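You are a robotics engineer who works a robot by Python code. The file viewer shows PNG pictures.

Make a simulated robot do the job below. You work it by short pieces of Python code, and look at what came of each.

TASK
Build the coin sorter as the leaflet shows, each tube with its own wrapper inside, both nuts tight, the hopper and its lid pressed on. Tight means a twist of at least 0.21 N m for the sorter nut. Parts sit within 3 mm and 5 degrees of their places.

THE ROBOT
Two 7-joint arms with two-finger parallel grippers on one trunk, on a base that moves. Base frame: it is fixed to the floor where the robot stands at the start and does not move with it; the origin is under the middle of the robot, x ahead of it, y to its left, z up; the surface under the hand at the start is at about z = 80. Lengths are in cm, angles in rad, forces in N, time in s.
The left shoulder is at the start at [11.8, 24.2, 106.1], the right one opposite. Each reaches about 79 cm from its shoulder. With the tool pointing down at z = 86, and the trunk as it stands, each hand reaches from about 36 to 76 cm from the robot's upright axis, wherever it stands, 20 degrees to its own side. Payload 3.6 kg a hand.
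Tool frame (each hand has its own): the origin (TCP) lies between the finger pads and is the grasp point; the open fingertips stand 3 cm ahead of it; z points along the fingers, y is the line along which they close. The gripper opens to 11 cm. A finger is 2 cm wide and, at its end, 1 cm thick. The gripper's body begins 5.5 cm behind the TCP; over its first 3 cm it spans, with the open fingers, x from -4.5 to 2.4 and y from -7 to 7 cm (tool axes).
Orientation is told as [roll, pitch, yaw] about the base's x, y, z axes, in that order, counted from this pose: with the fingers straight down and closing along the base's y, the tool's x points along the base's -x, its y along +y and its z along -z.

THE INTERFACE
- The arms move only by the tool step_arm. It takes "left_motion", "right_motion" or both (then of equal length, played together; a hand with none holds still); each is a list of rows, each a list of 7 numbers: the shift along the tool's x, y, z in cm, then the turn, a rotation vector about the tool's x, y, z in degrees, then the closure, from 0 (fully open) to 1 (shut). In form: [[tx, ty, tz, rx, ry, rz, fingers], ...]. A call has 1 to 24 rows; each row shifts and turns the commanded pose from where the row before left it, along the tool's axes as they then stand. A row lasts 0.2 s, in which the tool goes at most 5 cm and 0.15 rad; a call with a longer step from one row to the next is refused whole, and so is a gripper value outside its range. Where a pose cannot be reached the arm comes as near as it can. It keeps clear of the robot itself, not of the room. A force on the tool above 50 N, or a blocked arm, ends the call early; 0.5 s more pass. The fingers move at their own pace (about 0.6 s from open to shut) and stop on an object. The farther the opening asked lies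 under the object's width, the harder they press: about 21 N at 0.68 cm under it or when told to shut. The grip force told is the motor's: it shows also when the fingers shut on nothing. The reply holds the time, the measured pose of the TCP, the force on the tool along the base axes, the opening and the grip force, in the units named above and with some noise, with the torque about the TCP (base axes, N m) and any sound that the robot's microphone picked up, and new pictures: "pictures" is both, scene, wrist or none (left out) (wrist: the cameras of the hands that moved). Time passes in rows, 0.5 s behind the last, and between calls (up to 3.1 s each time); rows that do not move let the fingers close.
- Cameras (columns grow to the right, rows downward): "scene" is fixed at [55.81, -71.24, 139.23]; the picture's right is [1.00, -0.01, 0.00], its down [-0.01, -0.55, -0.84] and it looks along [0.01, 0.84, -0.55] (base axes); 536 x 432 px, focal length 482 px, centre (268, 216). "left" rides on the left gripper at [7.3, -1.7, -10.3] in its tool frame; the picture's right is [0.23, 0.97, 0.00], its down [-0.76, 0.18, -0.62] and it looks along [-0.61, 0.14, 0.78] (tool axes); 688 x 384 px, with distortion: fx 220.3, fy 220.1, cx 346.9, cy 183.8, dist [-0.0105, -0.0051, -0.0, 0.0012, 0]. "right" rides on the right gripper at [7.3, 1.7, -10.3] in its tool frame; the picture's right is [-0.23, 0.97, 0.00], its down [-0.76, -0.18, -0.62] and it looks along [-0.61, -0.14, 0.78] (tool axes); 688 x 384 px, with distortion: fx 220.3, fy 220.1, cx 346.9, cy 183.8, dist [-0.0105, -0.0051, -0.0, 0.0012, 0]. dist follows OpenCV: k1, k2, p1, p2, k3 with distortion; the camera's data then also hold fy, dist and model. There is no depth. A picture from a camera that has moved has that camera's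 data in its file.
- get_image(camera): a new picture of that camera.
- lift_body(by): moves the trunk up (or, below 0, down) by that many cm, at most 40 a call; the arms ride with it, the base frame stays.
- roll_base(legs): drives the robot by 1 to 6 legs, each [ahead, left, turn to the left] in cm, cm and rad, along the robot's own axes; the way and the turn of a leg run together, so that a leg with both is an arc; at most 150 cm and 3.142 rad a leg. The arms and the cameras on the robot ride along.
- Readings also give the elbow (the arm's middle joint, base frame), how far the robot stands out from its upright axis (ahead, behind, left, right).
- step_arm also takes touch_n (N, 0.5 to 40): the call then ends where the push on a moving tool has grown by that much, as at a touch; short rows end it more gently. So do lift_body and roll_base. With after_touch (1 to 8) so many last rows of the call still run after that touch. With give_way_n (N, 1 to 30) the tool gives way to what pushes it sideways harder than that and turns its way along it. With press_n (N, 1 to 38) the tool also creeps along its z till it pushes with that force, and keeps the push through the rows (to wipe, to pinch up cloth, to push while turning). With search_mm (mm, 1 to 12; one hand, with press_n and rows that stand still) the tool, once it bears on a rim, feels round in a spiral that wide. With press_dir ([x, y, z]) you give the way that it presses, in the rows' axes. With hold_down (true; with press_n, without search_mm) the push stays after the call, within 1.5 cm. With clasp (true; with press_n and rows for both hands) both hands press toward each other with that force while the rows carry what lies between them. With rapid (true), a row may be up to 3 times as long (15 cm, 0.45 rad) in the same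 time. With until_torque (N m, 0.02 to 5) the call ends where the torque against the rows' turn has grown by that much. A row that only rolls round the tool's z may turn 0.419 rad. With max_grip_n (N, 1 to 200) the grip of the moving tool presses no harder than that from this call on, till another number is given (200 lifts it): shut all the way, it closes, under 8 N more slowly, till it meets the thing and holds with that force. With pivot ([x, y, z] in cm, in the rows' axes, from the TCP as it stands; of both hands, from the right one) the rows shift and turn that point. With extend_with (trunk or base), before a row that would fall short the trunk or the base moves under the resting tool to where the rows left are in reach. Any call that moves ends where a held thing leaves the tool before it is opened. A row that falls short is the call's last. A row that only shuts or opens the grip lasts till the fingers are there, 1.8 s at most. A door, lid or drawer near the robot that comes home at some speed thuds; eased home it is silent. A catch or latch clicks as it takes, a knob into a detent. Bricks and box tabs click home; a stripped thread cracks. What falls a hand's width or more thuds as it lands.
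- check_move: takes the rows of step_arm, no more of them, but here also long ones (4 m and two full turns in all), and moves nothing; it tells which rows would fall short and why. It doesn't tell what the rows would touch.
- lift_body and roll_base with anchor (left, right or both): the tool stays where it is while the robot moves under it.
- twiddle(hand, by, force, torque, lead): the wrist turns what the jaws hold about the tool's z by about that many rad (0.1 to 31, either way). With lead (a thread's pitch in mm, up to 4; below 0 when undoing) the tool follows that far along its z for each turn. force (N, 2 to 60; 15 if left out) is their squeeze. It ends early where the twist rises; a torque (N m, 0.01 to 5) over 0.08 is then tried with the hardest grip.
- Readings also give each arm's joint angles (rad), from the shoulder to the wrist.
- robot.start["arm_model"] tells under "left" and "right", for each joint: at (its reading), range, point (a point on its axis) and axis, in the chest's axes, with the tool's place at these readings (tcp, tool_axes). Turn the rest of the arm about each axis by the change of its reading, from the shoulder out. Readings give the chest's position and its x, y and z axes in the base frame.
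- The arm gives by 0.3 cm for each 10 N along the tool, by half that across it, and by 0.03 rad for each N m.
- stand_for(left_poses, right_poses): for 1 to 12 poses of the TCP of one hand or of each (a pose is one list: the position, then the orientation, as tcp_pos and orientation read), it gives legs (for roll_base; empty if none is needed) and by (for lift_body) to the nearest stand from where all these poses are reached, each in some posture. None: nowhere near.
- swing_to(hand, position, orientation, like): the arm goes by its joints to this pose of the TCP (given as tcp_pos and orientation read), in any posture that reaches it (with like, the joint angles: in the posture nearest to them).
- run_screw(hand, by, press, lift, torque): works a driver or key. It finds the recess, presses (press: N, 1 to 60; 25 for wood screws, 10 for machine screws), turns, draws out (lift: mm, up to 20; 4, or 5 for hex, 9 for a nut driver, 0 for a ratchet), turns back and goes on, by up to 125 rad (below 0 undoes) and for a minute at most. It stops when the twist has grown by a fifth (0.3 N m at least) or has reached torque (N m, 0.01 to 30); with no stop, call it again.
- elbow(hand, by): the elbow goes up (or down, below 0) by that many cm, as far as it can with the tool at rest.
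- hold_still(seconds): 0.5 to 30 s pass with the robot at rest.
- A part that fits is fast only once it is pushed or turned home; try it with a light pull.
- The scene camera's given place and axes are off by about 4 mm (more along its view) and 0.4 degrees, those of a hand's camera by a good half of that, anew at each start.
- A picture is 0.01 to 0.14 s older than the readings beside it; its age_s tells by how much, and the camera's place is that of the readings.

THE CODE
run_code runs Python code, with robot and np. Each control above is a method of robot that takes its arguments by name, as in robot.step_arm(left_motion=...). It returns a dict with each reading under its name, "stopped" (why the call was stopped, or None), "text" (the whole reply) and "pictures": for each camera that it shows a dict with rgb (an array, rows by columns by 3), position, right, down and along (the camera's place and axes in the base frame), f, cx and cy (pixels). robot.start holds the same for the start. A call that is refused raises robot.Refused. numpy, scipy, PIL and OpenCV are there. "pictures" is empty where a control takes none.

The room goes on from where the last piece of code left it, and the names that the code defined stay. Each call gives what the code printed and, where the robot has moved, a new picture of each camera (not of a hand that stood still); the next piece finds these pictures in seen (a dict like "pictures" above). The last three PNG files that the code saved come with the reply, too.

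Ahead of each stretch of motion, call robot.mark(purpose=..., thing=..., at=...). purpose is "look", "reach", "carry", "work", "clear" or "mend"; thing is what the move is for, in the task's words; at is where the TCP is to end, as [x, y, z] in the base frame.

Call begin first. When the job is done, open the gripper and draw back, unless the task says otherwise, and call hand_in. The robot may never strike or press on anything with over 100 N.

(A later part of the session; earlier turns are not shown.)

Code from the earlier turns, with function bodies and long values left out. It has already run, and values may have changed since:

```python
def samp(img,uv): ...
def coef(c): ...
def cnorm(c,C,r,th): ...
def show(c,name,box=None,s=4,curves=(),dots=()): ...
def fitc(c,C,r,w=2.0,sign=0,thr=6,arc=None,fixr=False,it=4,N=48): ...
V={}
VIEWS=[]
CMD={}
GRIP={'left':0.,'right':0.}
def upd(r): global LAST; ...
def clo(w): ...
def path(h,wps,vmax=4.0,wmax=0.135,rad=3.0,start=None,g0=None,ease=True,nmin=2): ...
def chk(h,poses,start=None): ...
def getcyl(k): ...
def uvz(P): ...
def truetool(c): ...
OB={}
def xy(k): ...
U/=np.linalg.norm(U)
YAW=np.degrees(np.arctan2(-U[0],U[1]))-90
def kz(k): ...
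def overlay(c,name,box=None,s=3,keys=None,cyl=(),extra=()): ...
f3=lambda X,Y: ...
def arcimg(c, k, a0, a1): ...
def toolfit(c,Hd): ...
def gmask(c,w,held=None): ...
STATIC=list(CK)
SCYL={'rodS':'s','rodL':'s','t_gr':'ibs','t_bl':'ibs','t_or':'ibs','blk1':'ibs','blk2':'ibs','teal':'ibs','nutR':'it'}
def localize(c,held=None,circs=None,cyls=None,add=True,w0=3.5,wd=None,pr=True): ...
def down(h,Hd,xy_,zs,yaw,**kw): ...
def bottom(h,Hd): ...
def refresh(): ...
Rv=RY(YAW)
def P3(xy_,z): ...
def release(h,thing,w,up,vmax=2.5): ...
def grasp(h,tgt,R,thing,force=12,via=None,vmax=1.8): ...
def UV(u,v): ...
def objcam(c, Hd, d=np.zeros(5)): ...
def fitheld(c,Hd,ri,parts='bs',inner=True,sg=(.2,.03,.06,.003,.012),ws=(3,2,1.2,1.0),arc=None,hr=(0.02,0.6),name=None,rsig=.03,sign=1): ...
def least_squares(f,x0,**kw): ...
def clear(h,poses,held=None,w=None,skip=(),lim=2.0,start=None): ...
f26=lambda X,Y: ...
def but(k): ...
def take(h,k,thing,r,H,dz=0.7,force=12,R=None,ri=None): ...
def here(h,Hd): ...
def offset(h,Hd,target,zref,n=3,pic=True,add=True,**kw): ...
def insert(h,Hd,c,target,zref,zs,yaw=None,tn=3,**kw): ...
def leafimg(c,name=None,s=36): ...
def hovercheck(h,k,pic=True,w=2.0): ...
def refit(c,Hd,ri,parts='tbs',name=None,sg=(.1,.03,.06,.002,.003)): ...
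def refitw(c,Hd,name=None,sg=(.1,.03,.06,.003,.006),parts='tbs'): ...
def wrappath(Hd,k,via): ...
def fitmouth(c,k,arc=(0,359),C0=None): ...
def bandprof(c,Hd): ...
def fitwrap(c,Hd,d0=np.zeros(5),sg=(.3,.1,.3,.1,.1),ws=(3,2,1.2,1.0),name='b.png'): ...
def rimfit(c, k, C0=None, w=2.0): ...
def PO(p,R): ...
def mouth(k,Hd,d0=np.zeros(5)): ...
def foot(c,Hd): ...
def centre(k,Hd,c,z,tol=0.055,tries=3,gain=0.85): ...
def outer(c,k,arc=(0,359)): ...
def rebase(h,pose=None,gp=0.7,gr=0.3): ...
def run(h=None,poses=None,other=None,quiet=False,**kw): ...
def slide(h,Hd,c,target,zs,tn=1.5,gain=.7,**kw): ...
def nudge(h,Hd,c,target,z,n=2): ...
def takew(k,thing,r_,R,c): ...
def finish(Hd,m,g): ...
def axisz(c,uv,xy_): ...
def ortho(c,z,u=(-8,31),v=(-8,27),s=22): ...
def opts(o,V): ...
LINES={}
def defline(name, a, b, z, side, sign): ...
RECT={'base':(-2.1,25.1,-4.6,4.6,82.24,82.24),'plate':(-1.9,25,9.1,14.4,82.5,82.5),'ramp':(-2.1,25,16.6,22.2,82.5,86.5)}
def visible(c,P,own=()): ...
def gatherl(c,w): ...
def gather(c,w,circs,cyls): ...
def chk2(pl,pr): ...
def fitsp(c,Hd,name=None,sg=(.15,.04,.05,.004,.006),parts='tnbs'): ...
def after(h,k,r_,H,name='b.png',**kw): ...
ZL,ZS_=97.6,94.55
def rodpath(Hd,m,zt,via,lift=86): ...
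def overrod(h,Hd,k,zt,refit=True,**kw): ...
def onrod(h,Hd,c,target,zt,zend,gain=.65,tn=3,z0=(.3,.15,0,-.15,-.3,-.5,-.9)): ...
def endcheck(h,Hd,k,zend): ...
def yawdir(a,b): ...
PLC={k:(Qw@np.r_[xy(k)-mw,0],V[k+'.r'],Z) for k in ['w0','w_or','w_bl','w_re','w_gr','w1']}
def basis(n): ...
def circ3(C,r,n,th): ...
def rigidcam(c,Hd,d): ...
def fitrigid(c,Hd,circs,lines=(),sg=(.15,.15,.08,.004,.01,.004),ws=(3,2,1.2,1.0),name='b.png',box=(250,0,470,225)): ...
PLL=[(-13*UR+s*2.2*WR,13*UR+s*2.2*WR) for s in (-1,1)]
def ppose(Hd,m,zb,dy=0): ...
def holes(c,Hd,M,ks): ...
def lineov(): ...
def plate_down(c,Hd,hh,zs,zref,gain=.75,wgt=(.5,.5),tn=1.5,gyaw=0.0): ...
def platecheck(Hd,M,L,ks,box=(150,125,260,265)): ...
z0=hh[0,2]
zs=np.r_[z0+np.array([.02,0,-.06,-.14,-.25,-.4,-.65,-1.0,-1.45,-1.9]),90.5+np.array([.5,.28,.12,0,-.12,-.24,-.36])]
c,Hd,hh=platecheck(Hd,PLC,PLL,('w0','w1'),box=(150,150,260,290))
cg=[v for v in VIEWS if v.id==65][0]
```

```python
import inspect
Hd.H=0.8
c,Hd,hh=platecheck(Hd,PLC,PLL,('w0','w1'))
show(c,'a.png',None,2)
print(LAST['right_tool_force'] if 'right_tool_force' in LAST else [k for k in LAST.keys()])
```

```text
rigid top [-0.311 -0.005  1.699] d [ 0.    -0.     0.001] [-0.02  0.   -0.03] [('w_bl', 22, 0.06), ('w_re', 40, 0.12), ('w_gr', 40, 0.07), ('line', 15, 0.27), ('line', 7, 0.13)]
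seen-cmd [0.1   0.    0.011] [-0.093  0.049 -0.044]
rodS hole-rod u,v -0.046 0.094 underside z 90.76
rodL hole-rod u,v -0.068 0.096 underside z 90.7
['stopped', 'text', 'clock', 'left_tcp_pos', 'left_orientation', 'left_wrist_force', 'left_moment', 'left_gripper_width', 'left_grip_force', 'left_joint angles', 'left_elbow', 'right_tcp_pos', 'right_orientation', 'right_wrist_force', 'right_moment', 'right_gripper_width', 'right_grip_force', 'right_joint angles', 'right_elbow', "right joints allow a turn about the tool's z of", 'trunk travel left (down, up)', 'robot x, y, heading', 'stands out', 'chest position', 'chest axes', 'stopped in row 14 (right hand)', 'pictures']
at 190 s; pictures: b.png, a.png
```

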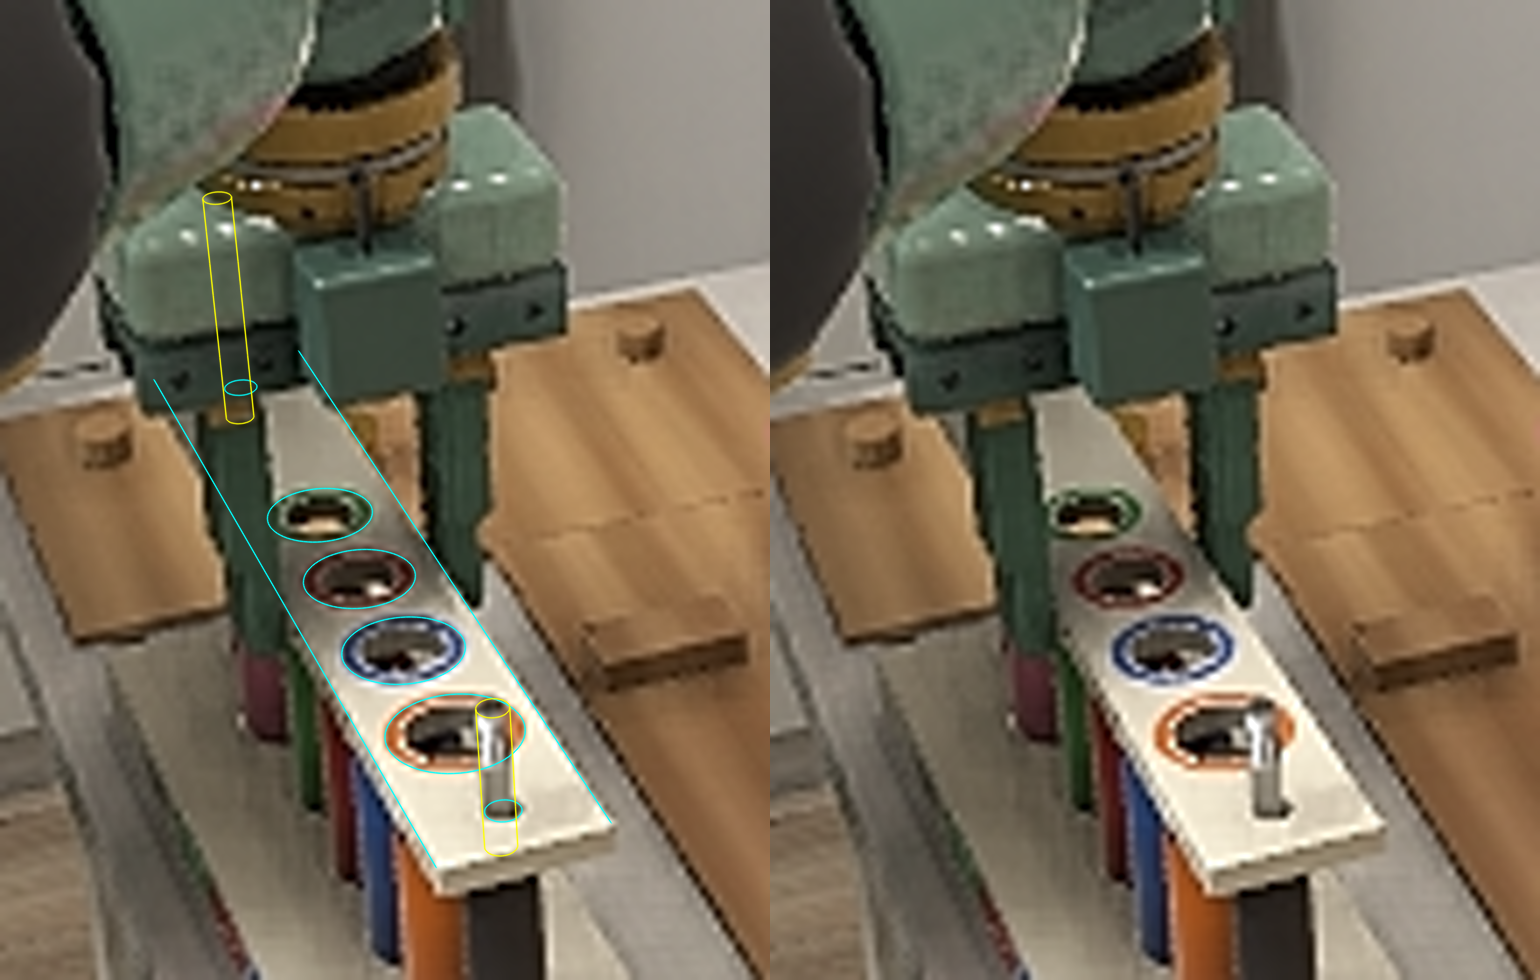

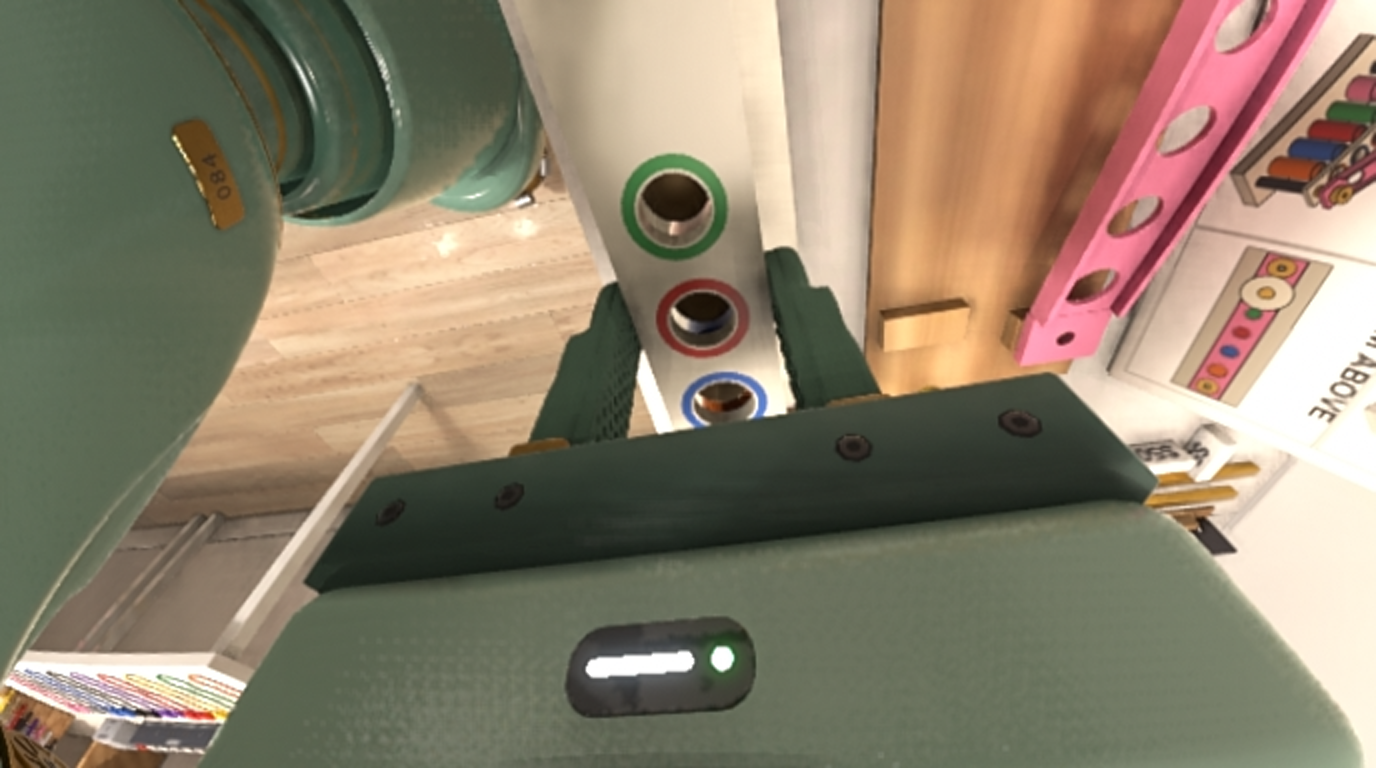

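```python
robot.mark(purpose='carry',thing='white plate',at=(CMD['right'][0]+[0,0,-.25]).tolist())
r=plate_down(c,Hd,hh,[90.65,90.55,90.45,90.35,90.25],hh[:,2].mean(),gain=.75,tn=4)
c,Hd,hh=platecheck(Hd,PLC,PLL,('w0','w1'))
```

```text
right t 191.4 pos [44.59  5.04 92.99] err [-0.12  0.03 -0.  ] rot err [ 0.05  0.05 -0.1 ] F [0.6, -0.3, -0.9] M [0.1, 0.01, 0.0] w 4.34 g 20.4 STOP stopped in row 5 (right hand): the force on the tool changed by as much as was asked; the commanded pose now lies on the row's line, as far along as the tool got
rigid top [-0.31  -0.005  1.697] d [ 0.001  0.    -0.002] [-0.01  0.04  0.01] [('w_bl', 23, 0.09), ('w_re', 40, 0.1), ('w_gr', 40, 0.09), ('line', 15, 0.18), ('line', 8, 0.13)]
seen-cmd [-0.108  0.022 -0.002] [ 0.051  0.047 -0.091]
rodS hole-rod u,v 0.077 -0.098 underside z 90.49
rodL hole-rod u,v 0.055 -0.074 underside z 90.5
at 191 s; pictures: scene, b.png
```

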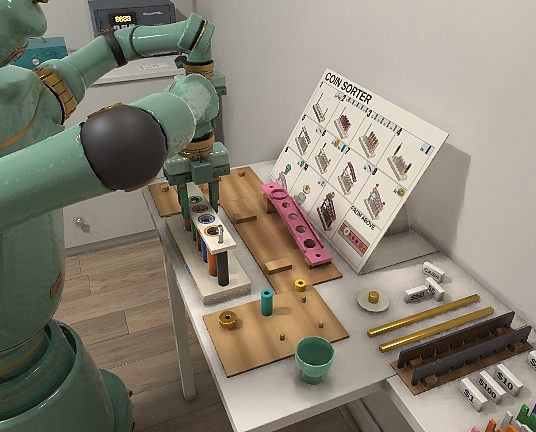

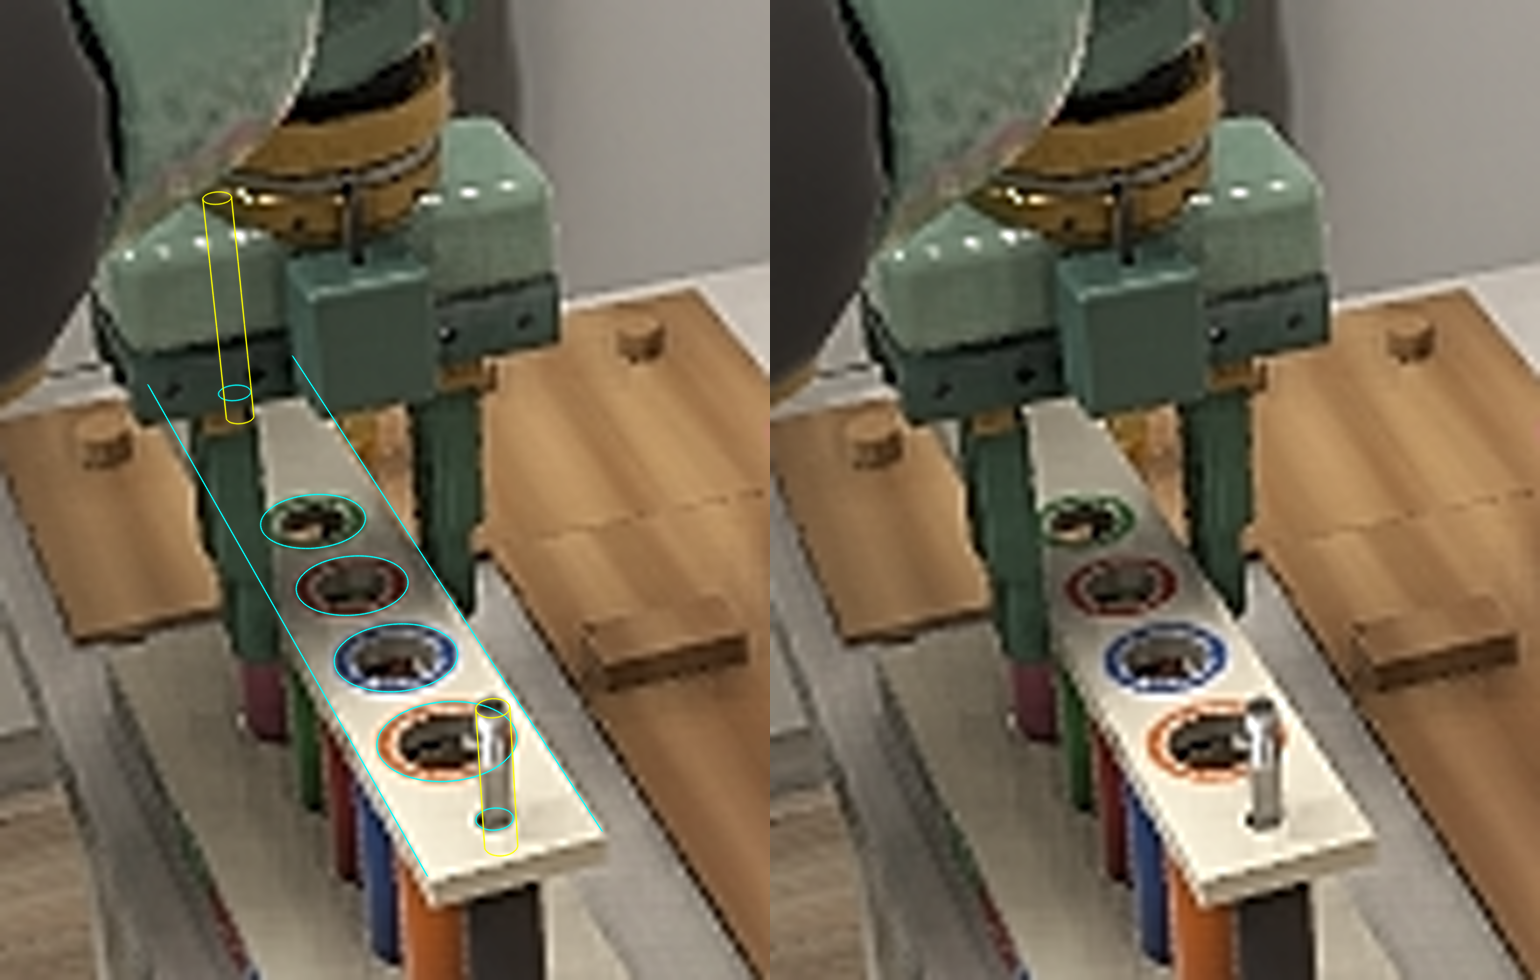

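```python
print(RECT); print(OB); print(SCYL); print(STATIC); print(LINES)
for k in ('teal','yel','nutR','nutL'): print(k,getcyl(k).round(2),uvz(P3(xy(k),0)).round(2))
```

```text
{'base': (-2.1, 25.1, -4.6, 4.6, 82.24, 82.24), 'ramp': (-2.1, 25, 16.6, 22.2, 82.5, 86.5)}
{'teal': (np.float64(57.02064343762936), np.float64(-11.510345083480628), np.float64(0.9552473045729045), np.float64(84.85485637357183)), 'nutR': (np.float64(50.544622216143495), np.float64(-14.110999450966851), np.float64(1.451235798694955), np.float64(81.92577163041575)), 'yel': (np.float64(63.13946665948067), np.float64(-5.563739253148273), np.float64(1.0129923134618624), np.float64(81.87001448454097)), 'nutL': (np.float64(40.8560270624899), np.float64(29.615555110259415), np.float64(1.420283136569666), np.float64(81.95047195865386)), 'rodS': (np.float64(49.363467048319286), np.float64(-5.80131489998927), 0.4, 94.55), 'rodL': (np.float64(40.25746753744545), np.float64(15.280295446392486), 0.4, 97.6), 'hop': (np.float64(63.81837788857064), np.float64(-24.40086394773401), 2.8, 85.5), 'lid': (75.3, -8.8, 2.8, 82), 't_pi': (np.float64(41.77369739511676), np.float64(11.90373071954908), 1.68, 85.55), 't_or': (np.float64(47.97892384952462), np.float64(-2.5477342234451297), 1.6, 88.6), 't_bl': (np.float64(46.355957146866885), np.float64(1.2384926886543453), 1.46, 88.6), 't_re': (np.float64(44.85140985077774), np.float64(4.712819887298375), 1.35, 88.6), 't_gr': (np.float64(43.428290716610306), np.float64(8.013123440049242), 1.29, 88.6), 'w_or': (np.float64(47.9555163450525), np.float64(-2.542025891309796), 1.34, 90.1), 'w_bl': (np.float64(46.323773634557), np.float64(1.2445268493037862), 1.18, 90.1), 'w_re': (np.float64(44.820383726075534), np.float64(4.720768016447707), 1.07, 90.1), 'w_gr': (np.float64(43.3935532728368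), np.float64(8.021774447588763), 1.01, 90.1), 'kL': (np.float64(40.25746753744545), np.float64(15.280295446392486), 0.96, 90.5), 'kS': (np.float64(49.38200309493111), np.float64(-5.833315868386267), 0.96, 90.5)}
{'teal': 'ibs', 'nutR': 'it', 'nutL': 'it', 'yel': 'it'}
['p0', 'p1']
{'b_far': (('b_far.ax', 'b_far.ay', 'b_far.bx', 'b_far.by', 'zbase', None), array([-0.919, -0.393,  0.   ]), 0), 'b_near': (('b_near.ax', 'b_near.ay', 'b_near.bx', 'b_near.by', 'zbase', None), array([0.919, 0.393, 0.   ]), 0), 'b_end0': (('b_end0.ax', 'b_end0.ay', 'b_end0.bx', 'b_end0.by', 'zbase', None), array([-0.393,  0.919,  0.   ]), 0), 'b_end1': (('b_end1.ax', 'b_end1.ay', 'b_end1.bx', 'b_end1.by', 'zbase', None), array([ 0.393, -0.919,  0.   ]), 0), 'mm_near': (('mm_near.ax', 'mm_near.ay', 'mm_near.bx', 'mm_near.by', 'zm_bot', None), array([-0.919, -0.393,  0.   ]), 1), 'mm_end': (('mm_end.ax', 'mm_end.ay', 'mm_end.bx', 'mm_end.by', 'zm_top', None), array([-0.393,  0.919,  0.   ]), -1), 'mm_far': (('mm_far.ax', 'mm_far.ay', 'mm_far.bx', 'mm_far.by', 'zm_top', None), array([-0.919, -0.393,  0.   ]), -1), 'rm_near': (('rm_near.ax', 'rm_near.ay', 'rm_near.bx', 'rm_near.by', 'zm_bot', None), array([-0.393,  0.919,  0.   ]), 1), 'rm_far': (('rm_far.ax', 'rm_far.ay', 'rm_far.bx', 'rm_far.by', 'zm_top', None), array([-0.919, -0.393,  0.   ]), -1), 'rm_left': (('rm_left.ax', 'rm_left.ay', 'rm_left.bx', 'rm_left.by', 'zm_top', None), array([0.919, 0.393, 0.   ]), -1), 'rm_end': (('rm_end.ax', 'rm_end.ay', 'rm_end.bx', 'rm_end.by', 'zm_top', None), array([-0.393,  0.919,  0.   ]), -1), 'lm_near': (('lm_near.ax', 'lm_near.ay', 'lm_near.bx', 'lm_near.by', 'zm_bot', None), array([ 0.393, -0.919,  0.   ]), 1)}
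teal [ 57.02 -11.51   0.96  80.42  84.86] [-8.22  4.8   0.  ]
yel [63.16 -5.57  1.01 80.47 81.87] [-5.17 12.77  0.  ]
nutR [ 50.55 -14.1    1.45  80.7   81.94] [-8.06 -2.18  0.  ]
nutL [40.85 29.62  1.42 80.7  81.95] [35.95  6.11  0.  ]
(s, pose, top, r, H)
at 191 s; pictures: none, as the robot has not moved
```

```python
ptop=toolfit(c,Hd)[0]; print('plate top',ptop.round(3)); V['zplate']=float(ptop[2]); HdPlate=Hd
RECT['plate']=(-2.1,25.1,-2.35,2.35,91.3,91.3)
for i,u in enumerate(np.linspace(.3,22.7,12)): OB['pl%d'%i]=(*UV(u,0),2.3,91.3)
p,R=CMD['right']; g=clo(5.8)
up=p+[0,0,4.0]
hov=P3(xy('teal'),89.6)
ps1=[(p,R,g)]+path('right',[(up,R)],g0=g,vmax=2.5)
ps=path('right',[(p+[0,0,5.5],R,g),(P3(UV(2.5,5.0),99.5),Rv,clo(4.4)),(P3(xy('teal'),95),Rv,clo(3.8)),(hov,Rv,clo(3.8))],g0=g,rad=3.5)
clear('right',ps,skip=['pl%d'%i for i in range(3,9)]+['w_re','w_bl','w_gr','t_re','t_bl','t_gr'])
chk('right',ps); print(len(ps)); print([uvz(q[0]).round(1).tolist() for q in ps])
```

```text
plate top [44.712  4.748 91.294]
clearance {'zmin/fing': 86.6, 'rodS/fing': 1.46, 'teal/fing': 1.98}
every row is in reach
10
[[11.8, -0.0, 94.6], [11.5, 0.1, 97.2], [9.1, 1.5, 98.8], [5.6, 3.3, 99.2], [2.1, 4.7, 99.0], [-1.6, 4.9, 97.8], [-5.2, 4.9, 96.3], [-7.9, 4.8, 93.9], [-8.2, 4.8, 91.2], [-8.2, 4.8, 89.6]]
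at 191 s; pictures: scene
```

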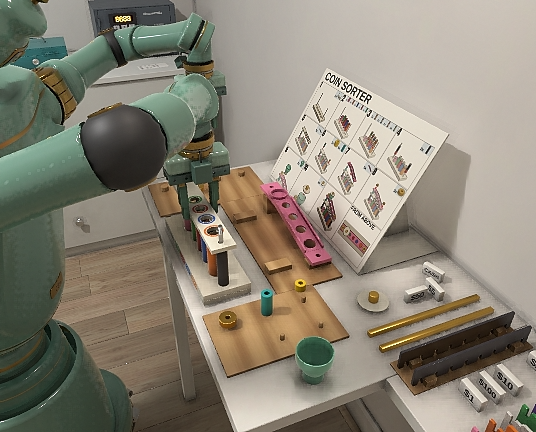

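```python
robot.mark(purpose='clear',thing='white plate',at=(p+[0,0,4.2]).tolist())
run('right',[(p,R,g)]+[(p+[0,0,z],R,g) for z in (.6,2.0,4.2)],quiet=True)
ps=path('right',[(P3(UV(9.5,1.5),99.8),Rv,g),(P3(UV(2.5,5.0),100.3),Rv,clo(4.4)),(P3(xy('teal'),95.5),Rv,clo(3.8)),(hov,Rv,clo(3.8))],rad=3.5)
robot.mark(purpose='reach',thing='teal spacer',at=hov.tolist())
r=run('right',ps)
c=hovercheck('right','teal')
```

```text
right t 195.2 pos [ 56.94 -11.6   89.46] err [-0.08 -0.09 -0.14] rot err [-0.    0.14 -0.14] F [-0.8, 0.4, 0.0] M [0.02, -0.01, 0.0] w 3.73 g 0.1  
loc R 78 d [-0.02  0.04 -0.02] sd [0.021 0.019 0.013] {'nutR': (45, 0.18), 'yel': (48, 0.18), 'mm_near': (4, 0.03), 'mm_end': (40, 0.13), 'rm_near': (40, 0.08), 'rm_far': (40, 0.15), 'rm_left': (30, 0.06), 'rm_end': (16, 0.19)}
teal seen-model (array([0.02, 0.01]), np.float64(0.46), np.float64(1.0))
at 195 s; pictures: scene, right, a.png
```

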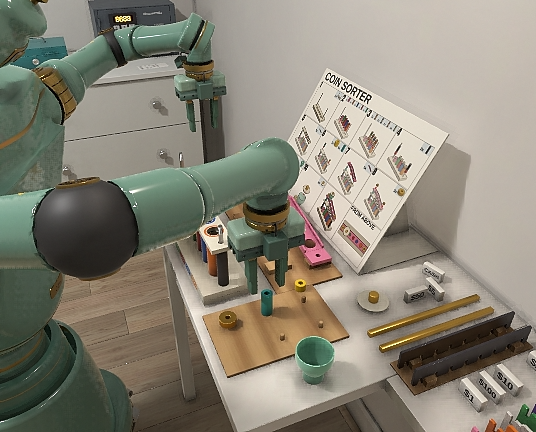

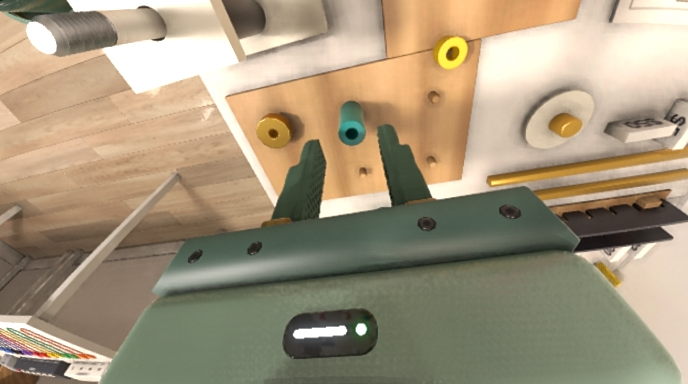

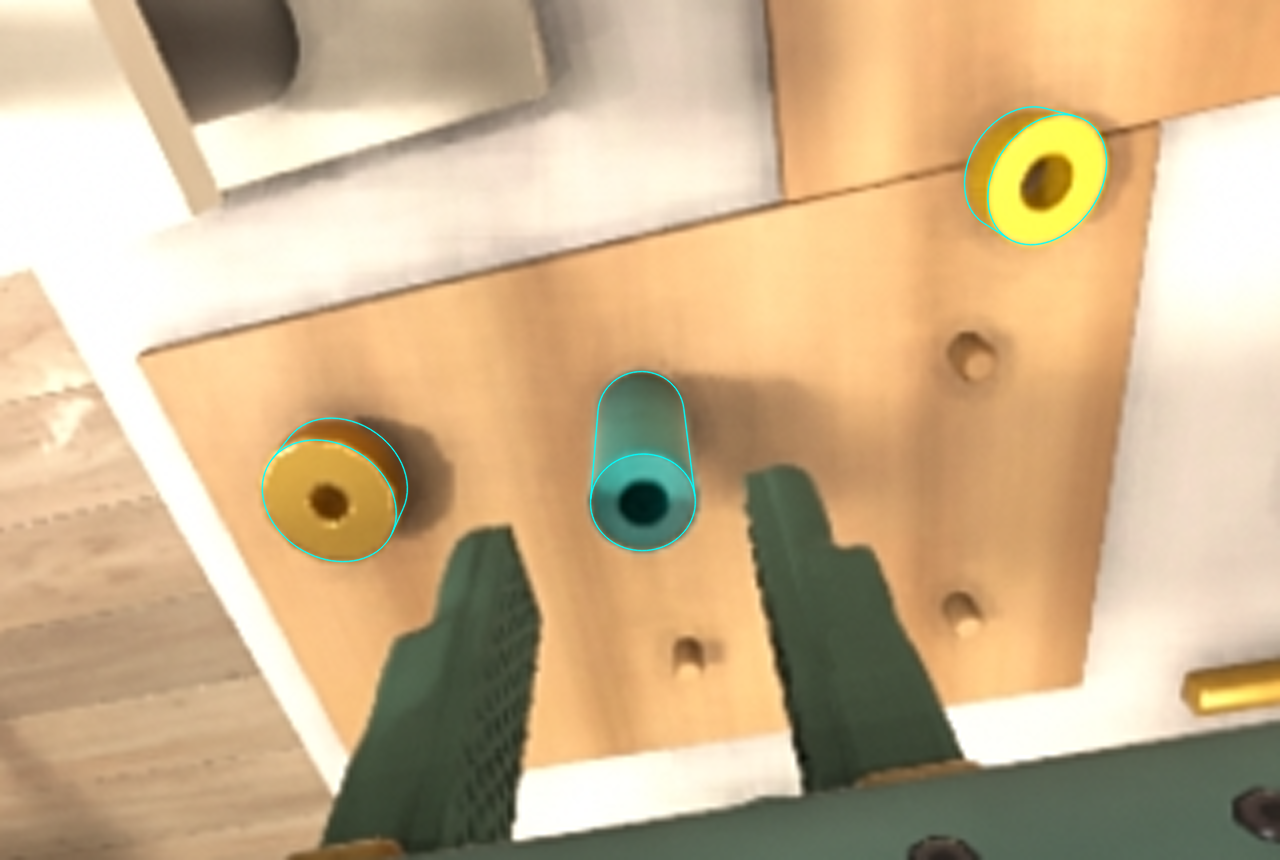

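```python
cT=c
show(c,'c.png',(15,0,175,65),9)
rebase('right',truetool(c),.7,.3)
tgt=P3(xy('teal')+[.015,.01],85.3)
clear('right',[(tgt,Rv,GRIP['right'])],skip=['teal'])
r=grasp('right',tgt,Rv,'teal spacer',200)
Hd,c=after('right','teal',.955,4.43)
```

```text
clearance {'zmin/fing': 82.3}
right t 196.9 pos [ 57.11 -11.54  85.32] err [ 0.07 -0.04  0.02] rot err [-0.17  0.12 -0.1 ] F [-0.2, -0.6, 0.2] M [0.04, 0.01, -0.02] w 1.93 g 20.6  
loc R 79 d [-0.02 -0.1   0.03] sd [0.017 0.016 0.01 ] {'nutR': (46, 0.15), 'yel': (48, 0.33), 'mm_near': (4, 0.14), 'mm_end': (40, 0.11), 'rm_near': (40, 0.24), 'rm_far': (33, 0.19), 'rm_left': (33, 0.12)}
seen-cmd [ 0.03  0.02 -0.06] [-0.154  0.148 -0.085]
before [-0.011 -0.054  0.381]
held top [ 0.009 -0.001  0.343] bottom [-0.001  0.015  4.773] tilt [-0.01 -0.21] r 0.977 0.453 [40, 16, 15, 14, 5, 16]
at 197 s; pictures: scene, right, c.png, b.png
```

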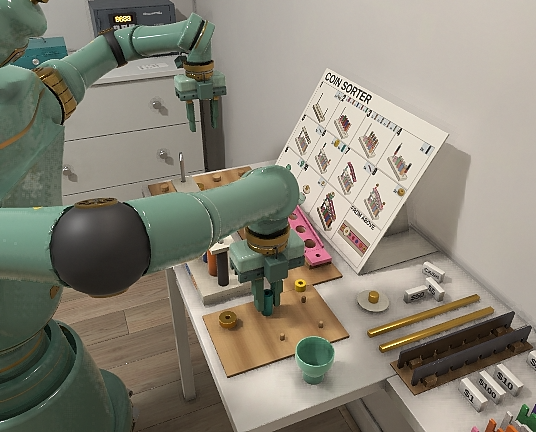

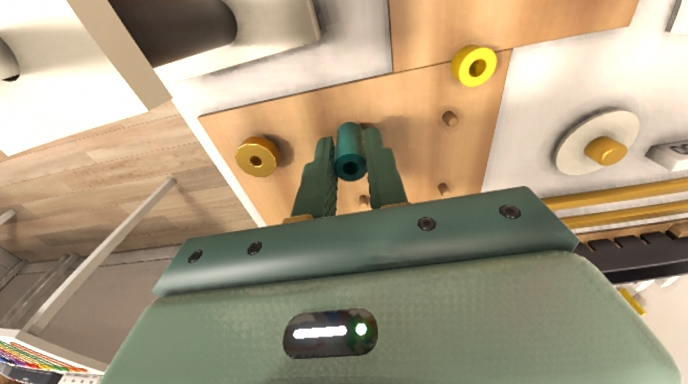

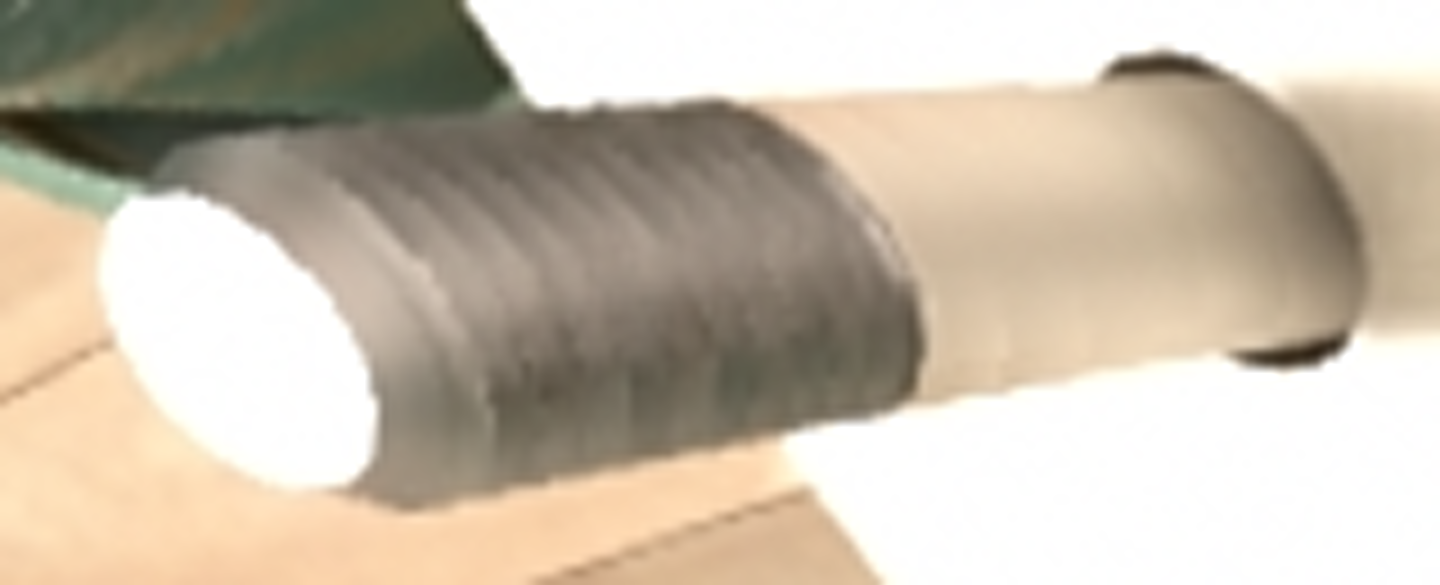

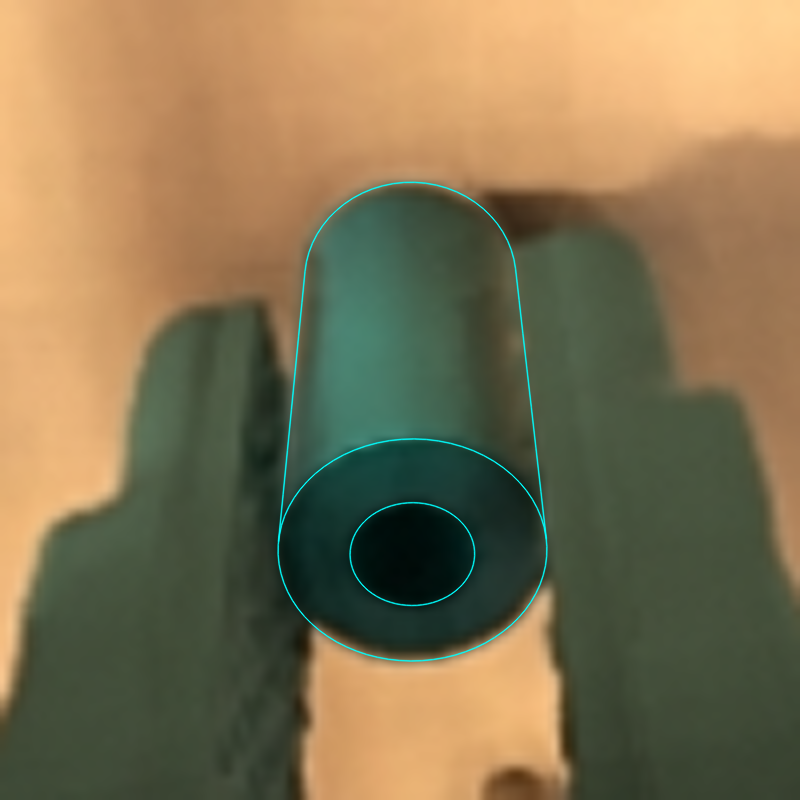

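```python
cT2=VIEWS[79] if isinstance(VIEWS,(list,dict)) else c
ps=rodpath(Hd,xy('rodL'),ZL,[(-7,5.2,93),(4,4.2,97.5),(16,1.5,100.2)],lift=85)
clear('right',ps,Hd.pts,w=1.93); chk('right',ps); print(len(ps))
```

```text
clearance {'zmin/fing': 82.66, 'rodL/held': 0.5}
every row is in reach
16
at 197 s; pictures: scene
```

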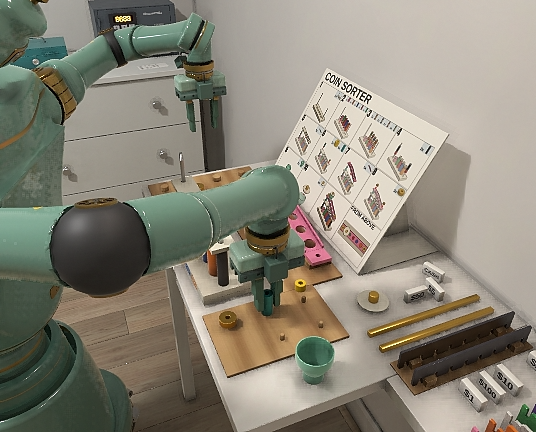

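```python
robot.mark(purpose='carry',thing='teal spacer',at=Hd.pose(xy('rodL'),91.3,YAW)[0].tolist())
r=run('right',ps)
c,Hd=overrod('right',Hd,'rodL',ZL)
```

```text
right t 200.4 pos [ 40.14  15.28 102.98] err [-0.12  0.    0.11] rot err [ 0.14 -0.07 -0.02] F [0.2, 0.2, 0.5] M [0.02, 0.0, 0.0] w 1.93 g 21.2  
loc R 80 d [ 0.08 -0.01  0.05] sd [0.032 0.034 0.027] {'p0': (8, 0.08), 'p1': (31, 0.14), 'b_far': (16, 0.14), 'b_near': (16, 0.36), 'mm_near': (28, 0.31)}
held top [ 0.017 -0.004  0.331] bottom [-0.01   0.003  4.761] tilt [ 0.12 -0.22] r 0.977 0.454 [40, 15, 11, 16, 14, 15]
foot-rod [-0.035  0.007  0.573] u,v 0.02 -0.029 tilt [-0.06  0.08] seen-cmd [-0.03  0.01  0.06]
at 200 s; pictures: scene, right, a.png
```

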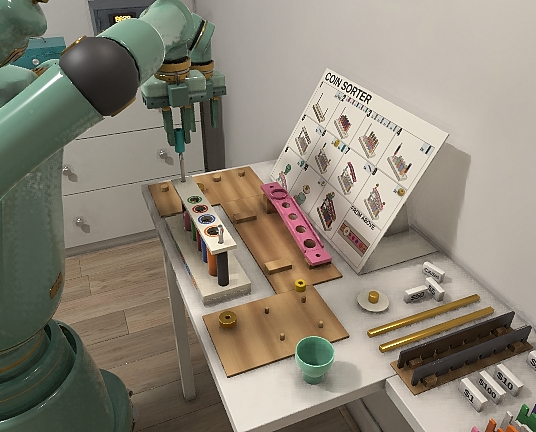

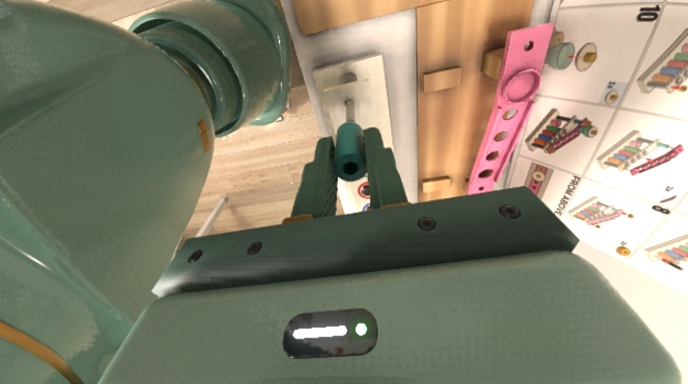

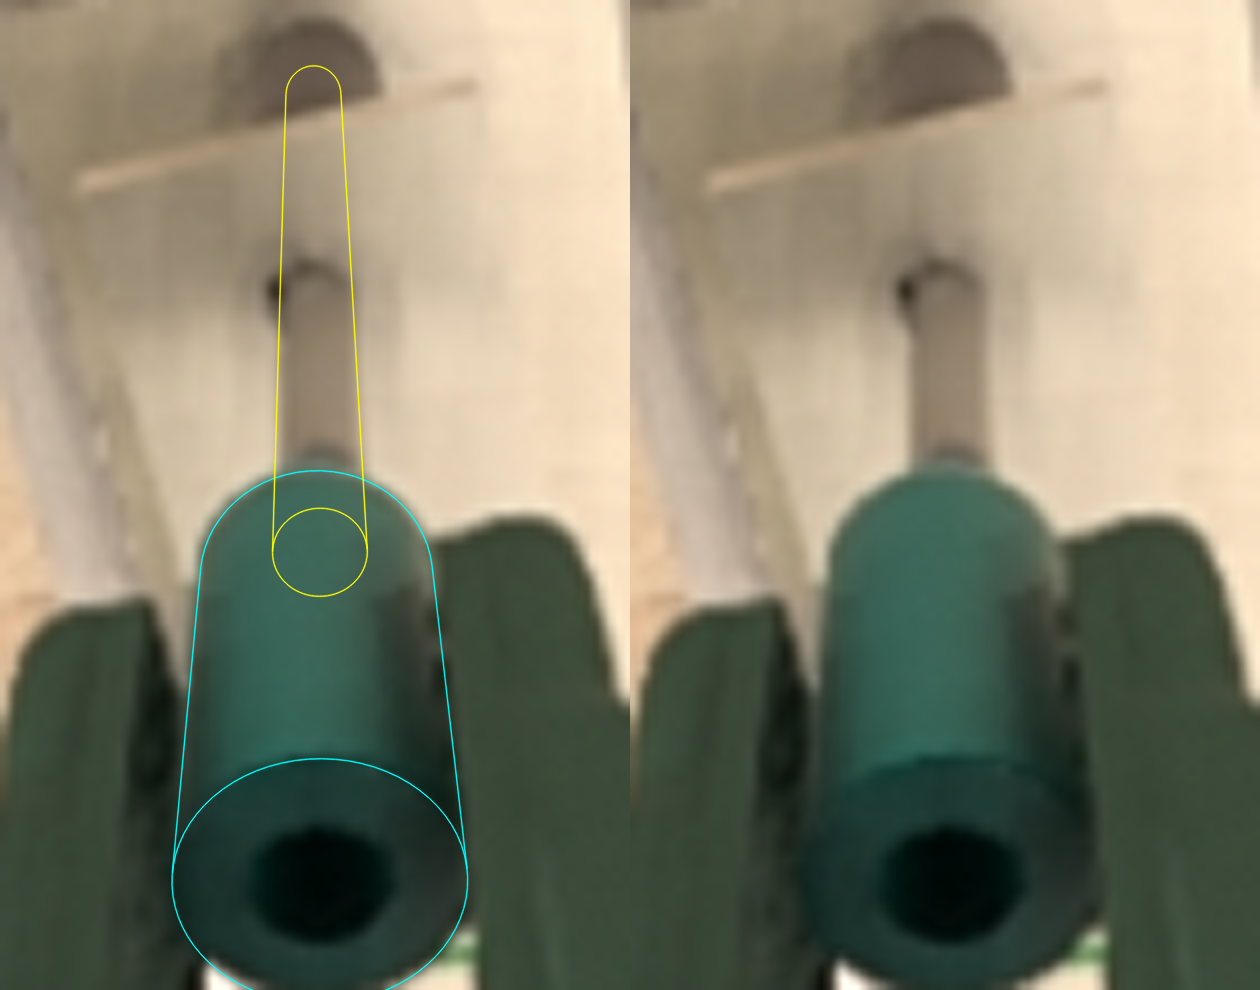

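```python
cL80=c
r=onrod('right',Hd,c,xy('rodL'),ZL,91.3)
c=endcheck('right',Hd,'rodL',91.3)
```

```text
right t 205.6 pos [40.18 15.26 95.97] err [-0.08 -0.01  0.  ] rot err [ 0.14 -0.13 -0.08] F [-0.2, -0.3, 1.4] M [0.03, 0.03, 0.0] w 1.93 g 20.9 STOP stopped in row 22 (right hand): the force on the tool changed by as much as was asked; the commanded pose now lies on the row's line, as far along as the tool got
foot [-0.02 -0.02 -0.04] top [-0.03 -0.01  4.39] seen-cmd [-0.03 -0.01  0.05]
at 206 s; pictures: scene, right, a.png
```

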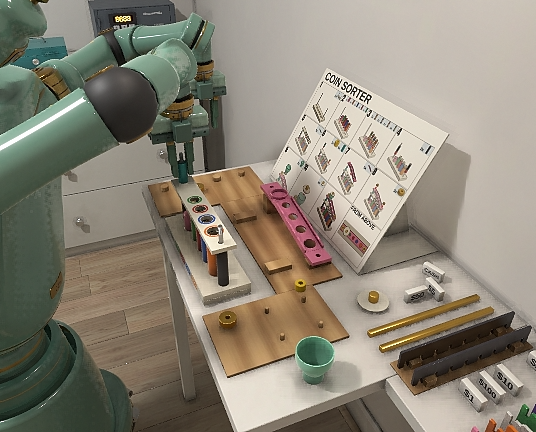

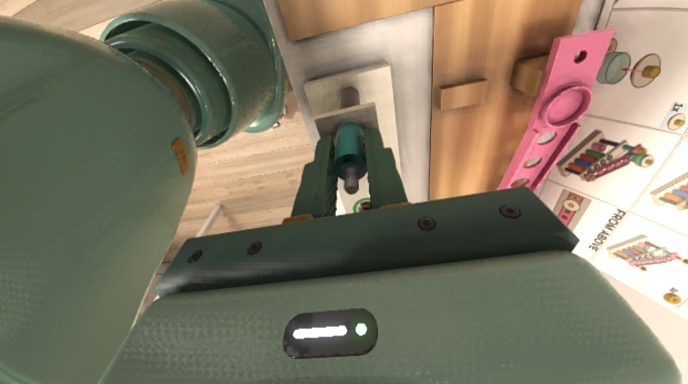

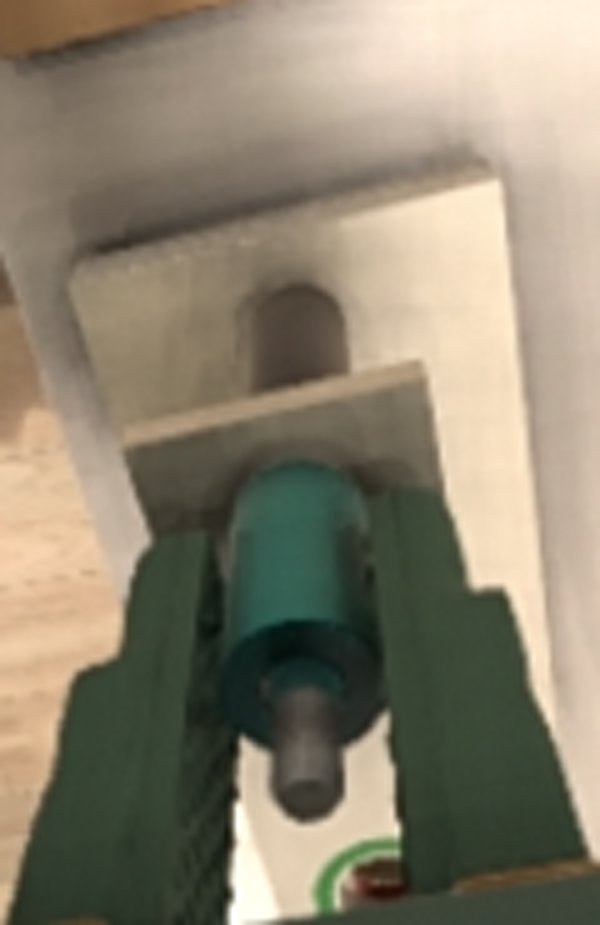

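```python
cL81=c
V['zteal']=float(toolfit(c,Hd)[0][2]); OB['tealL']=(*xy('rodL'),.98,95.7)
p,R=CMD['right']; g=clo(3.8)
hov=P3(xy('yel'),87.6)
ps0=[(p,R,g)]+[(p+[0,0,z]-U*du,R,g) for z,du in ((.6,0),(1.9,.4),(3.4,1.9))]
ps=path('right',[(P3(UV(16,2.0),100.6),Rv,g),(P3(UV(3,9.5),98.0),Rv,g),(P3(xy('yel'),92),Rv,g),(hov,Rv,g)],rad=3.5,start=ps0[-1][:2],g0=g)
clear('right',ps0[1:]+ps,w=3.8); chk('right',ps0+ps); print(len(ps))
```

```text
clearance {'rodL/fing': 1.49, 'pl10/fing': 1.81, 'pl11/fing': 1.81, 'tealL/fing': 0.91, 'zmin/fing': 84.6}
every row is in reach
11
at 206 s; pictures: scene
```

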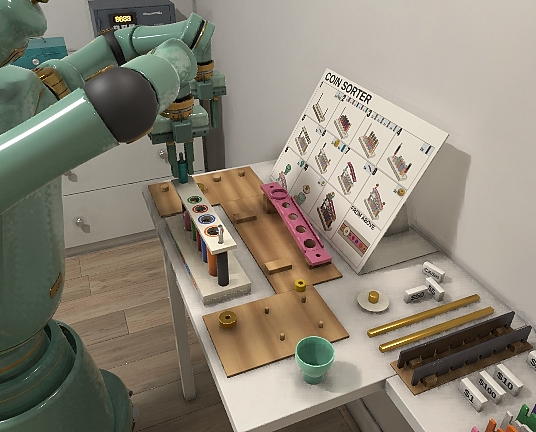

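```python
robot.mark(purpose='clear',thing='teal spacer',at=ps0[-1][0].tolist())
run('right',ps0,quiet=True)
robot.mark(purpose='reach',thing='yellow spacer',at=hov.tolist())
r=run('right',ps)
c=hovercheck('right','yel')
```

```text
right t 209.7 pos [63.23 -5.44 87.72] err [0.07 0.13 0.12] rot err [ 0.25 -0.01  0.  ] F [-0.9, 0.4, 0.5] M [-0.04, -0.02, -0.02] w 3.82 g 0.3  
loc R 82 d [-0.03  0.02  0.01] sd [0.021 0.02  0.014] {'p0': (32, 0.37), 'nutR': (47, 0.18), 'b_end0': (8, 0.11), 'mm_end': (40, 0.24), 'rm_near': (40, 0.06), 'rm_left': (28, 0.09)}
yel seen-model (array([0.02, 0.01]), np.float64(0.46), np.float64(1.0))
at 210 s; pictures: scene, right, a.png
```

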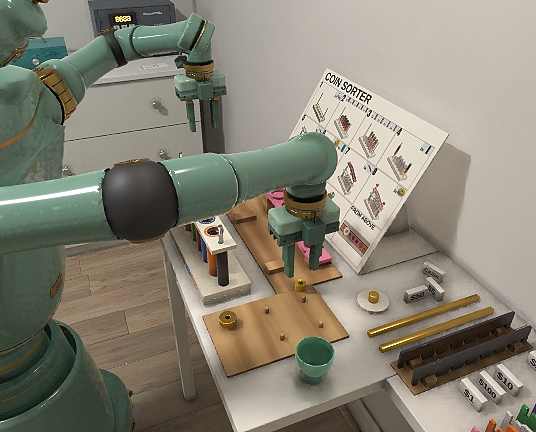

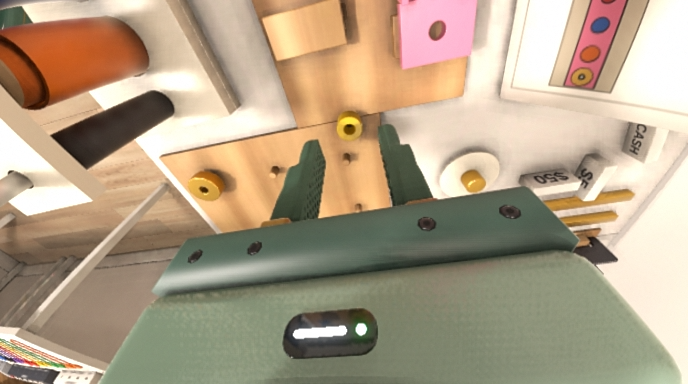

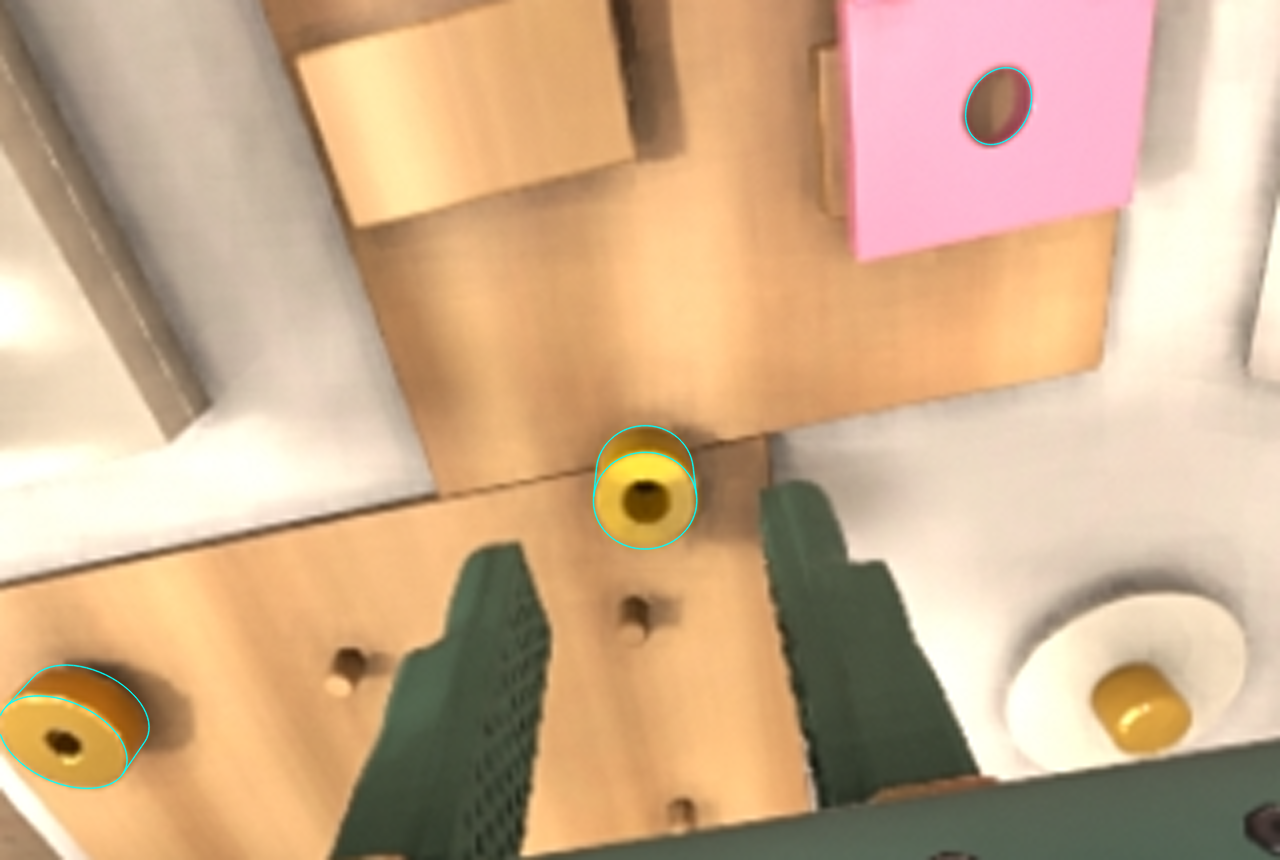

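```python
cY=c
rebase('right',truetool(c),.7,.3)
tgt=P3(xy('yel')+[.015,.01],83.72)
r=grasp('right',tgt,Rv,'yellow spacer',200)
Hd,c=after('right','yel',.98,1.4)
```

```text
right t 211.4 pos [63.23 -5.61 83.68] err [ 0.06 -0.05 -0.04] rot err [ 0.22 -0.03 -0.04] F [0.0, 0.1, -0.3] M [-0.02, 0.01, 0.0] w 1.91 g 20.5  
loc R 83 d [-0.08  0.01 -0.09] sd [0.018 0.017 0.01 ] {'p0': (26, 0.39), 'nutR': (47, 0.24), 'b_end0': (10, 0.13), 'mm_end': (17, 0.31), 'rm_near': (40, 0.14), 'rm_left': (11, 0.07)}
seen-cmd [-0.03 -0.02  0.03] [ 0.205  0.04  -0.006]
before [-0.008  0.017  1.881]
held top [-0.041 -0.025  1.867] bottom [-0.046 -0.025  3.267] tilt [-0.05  0.  ] r 0.978 0.458 [24, 14, 10, 14, 14, 16]
at 211 s; pictures: scene, right, b.png
```

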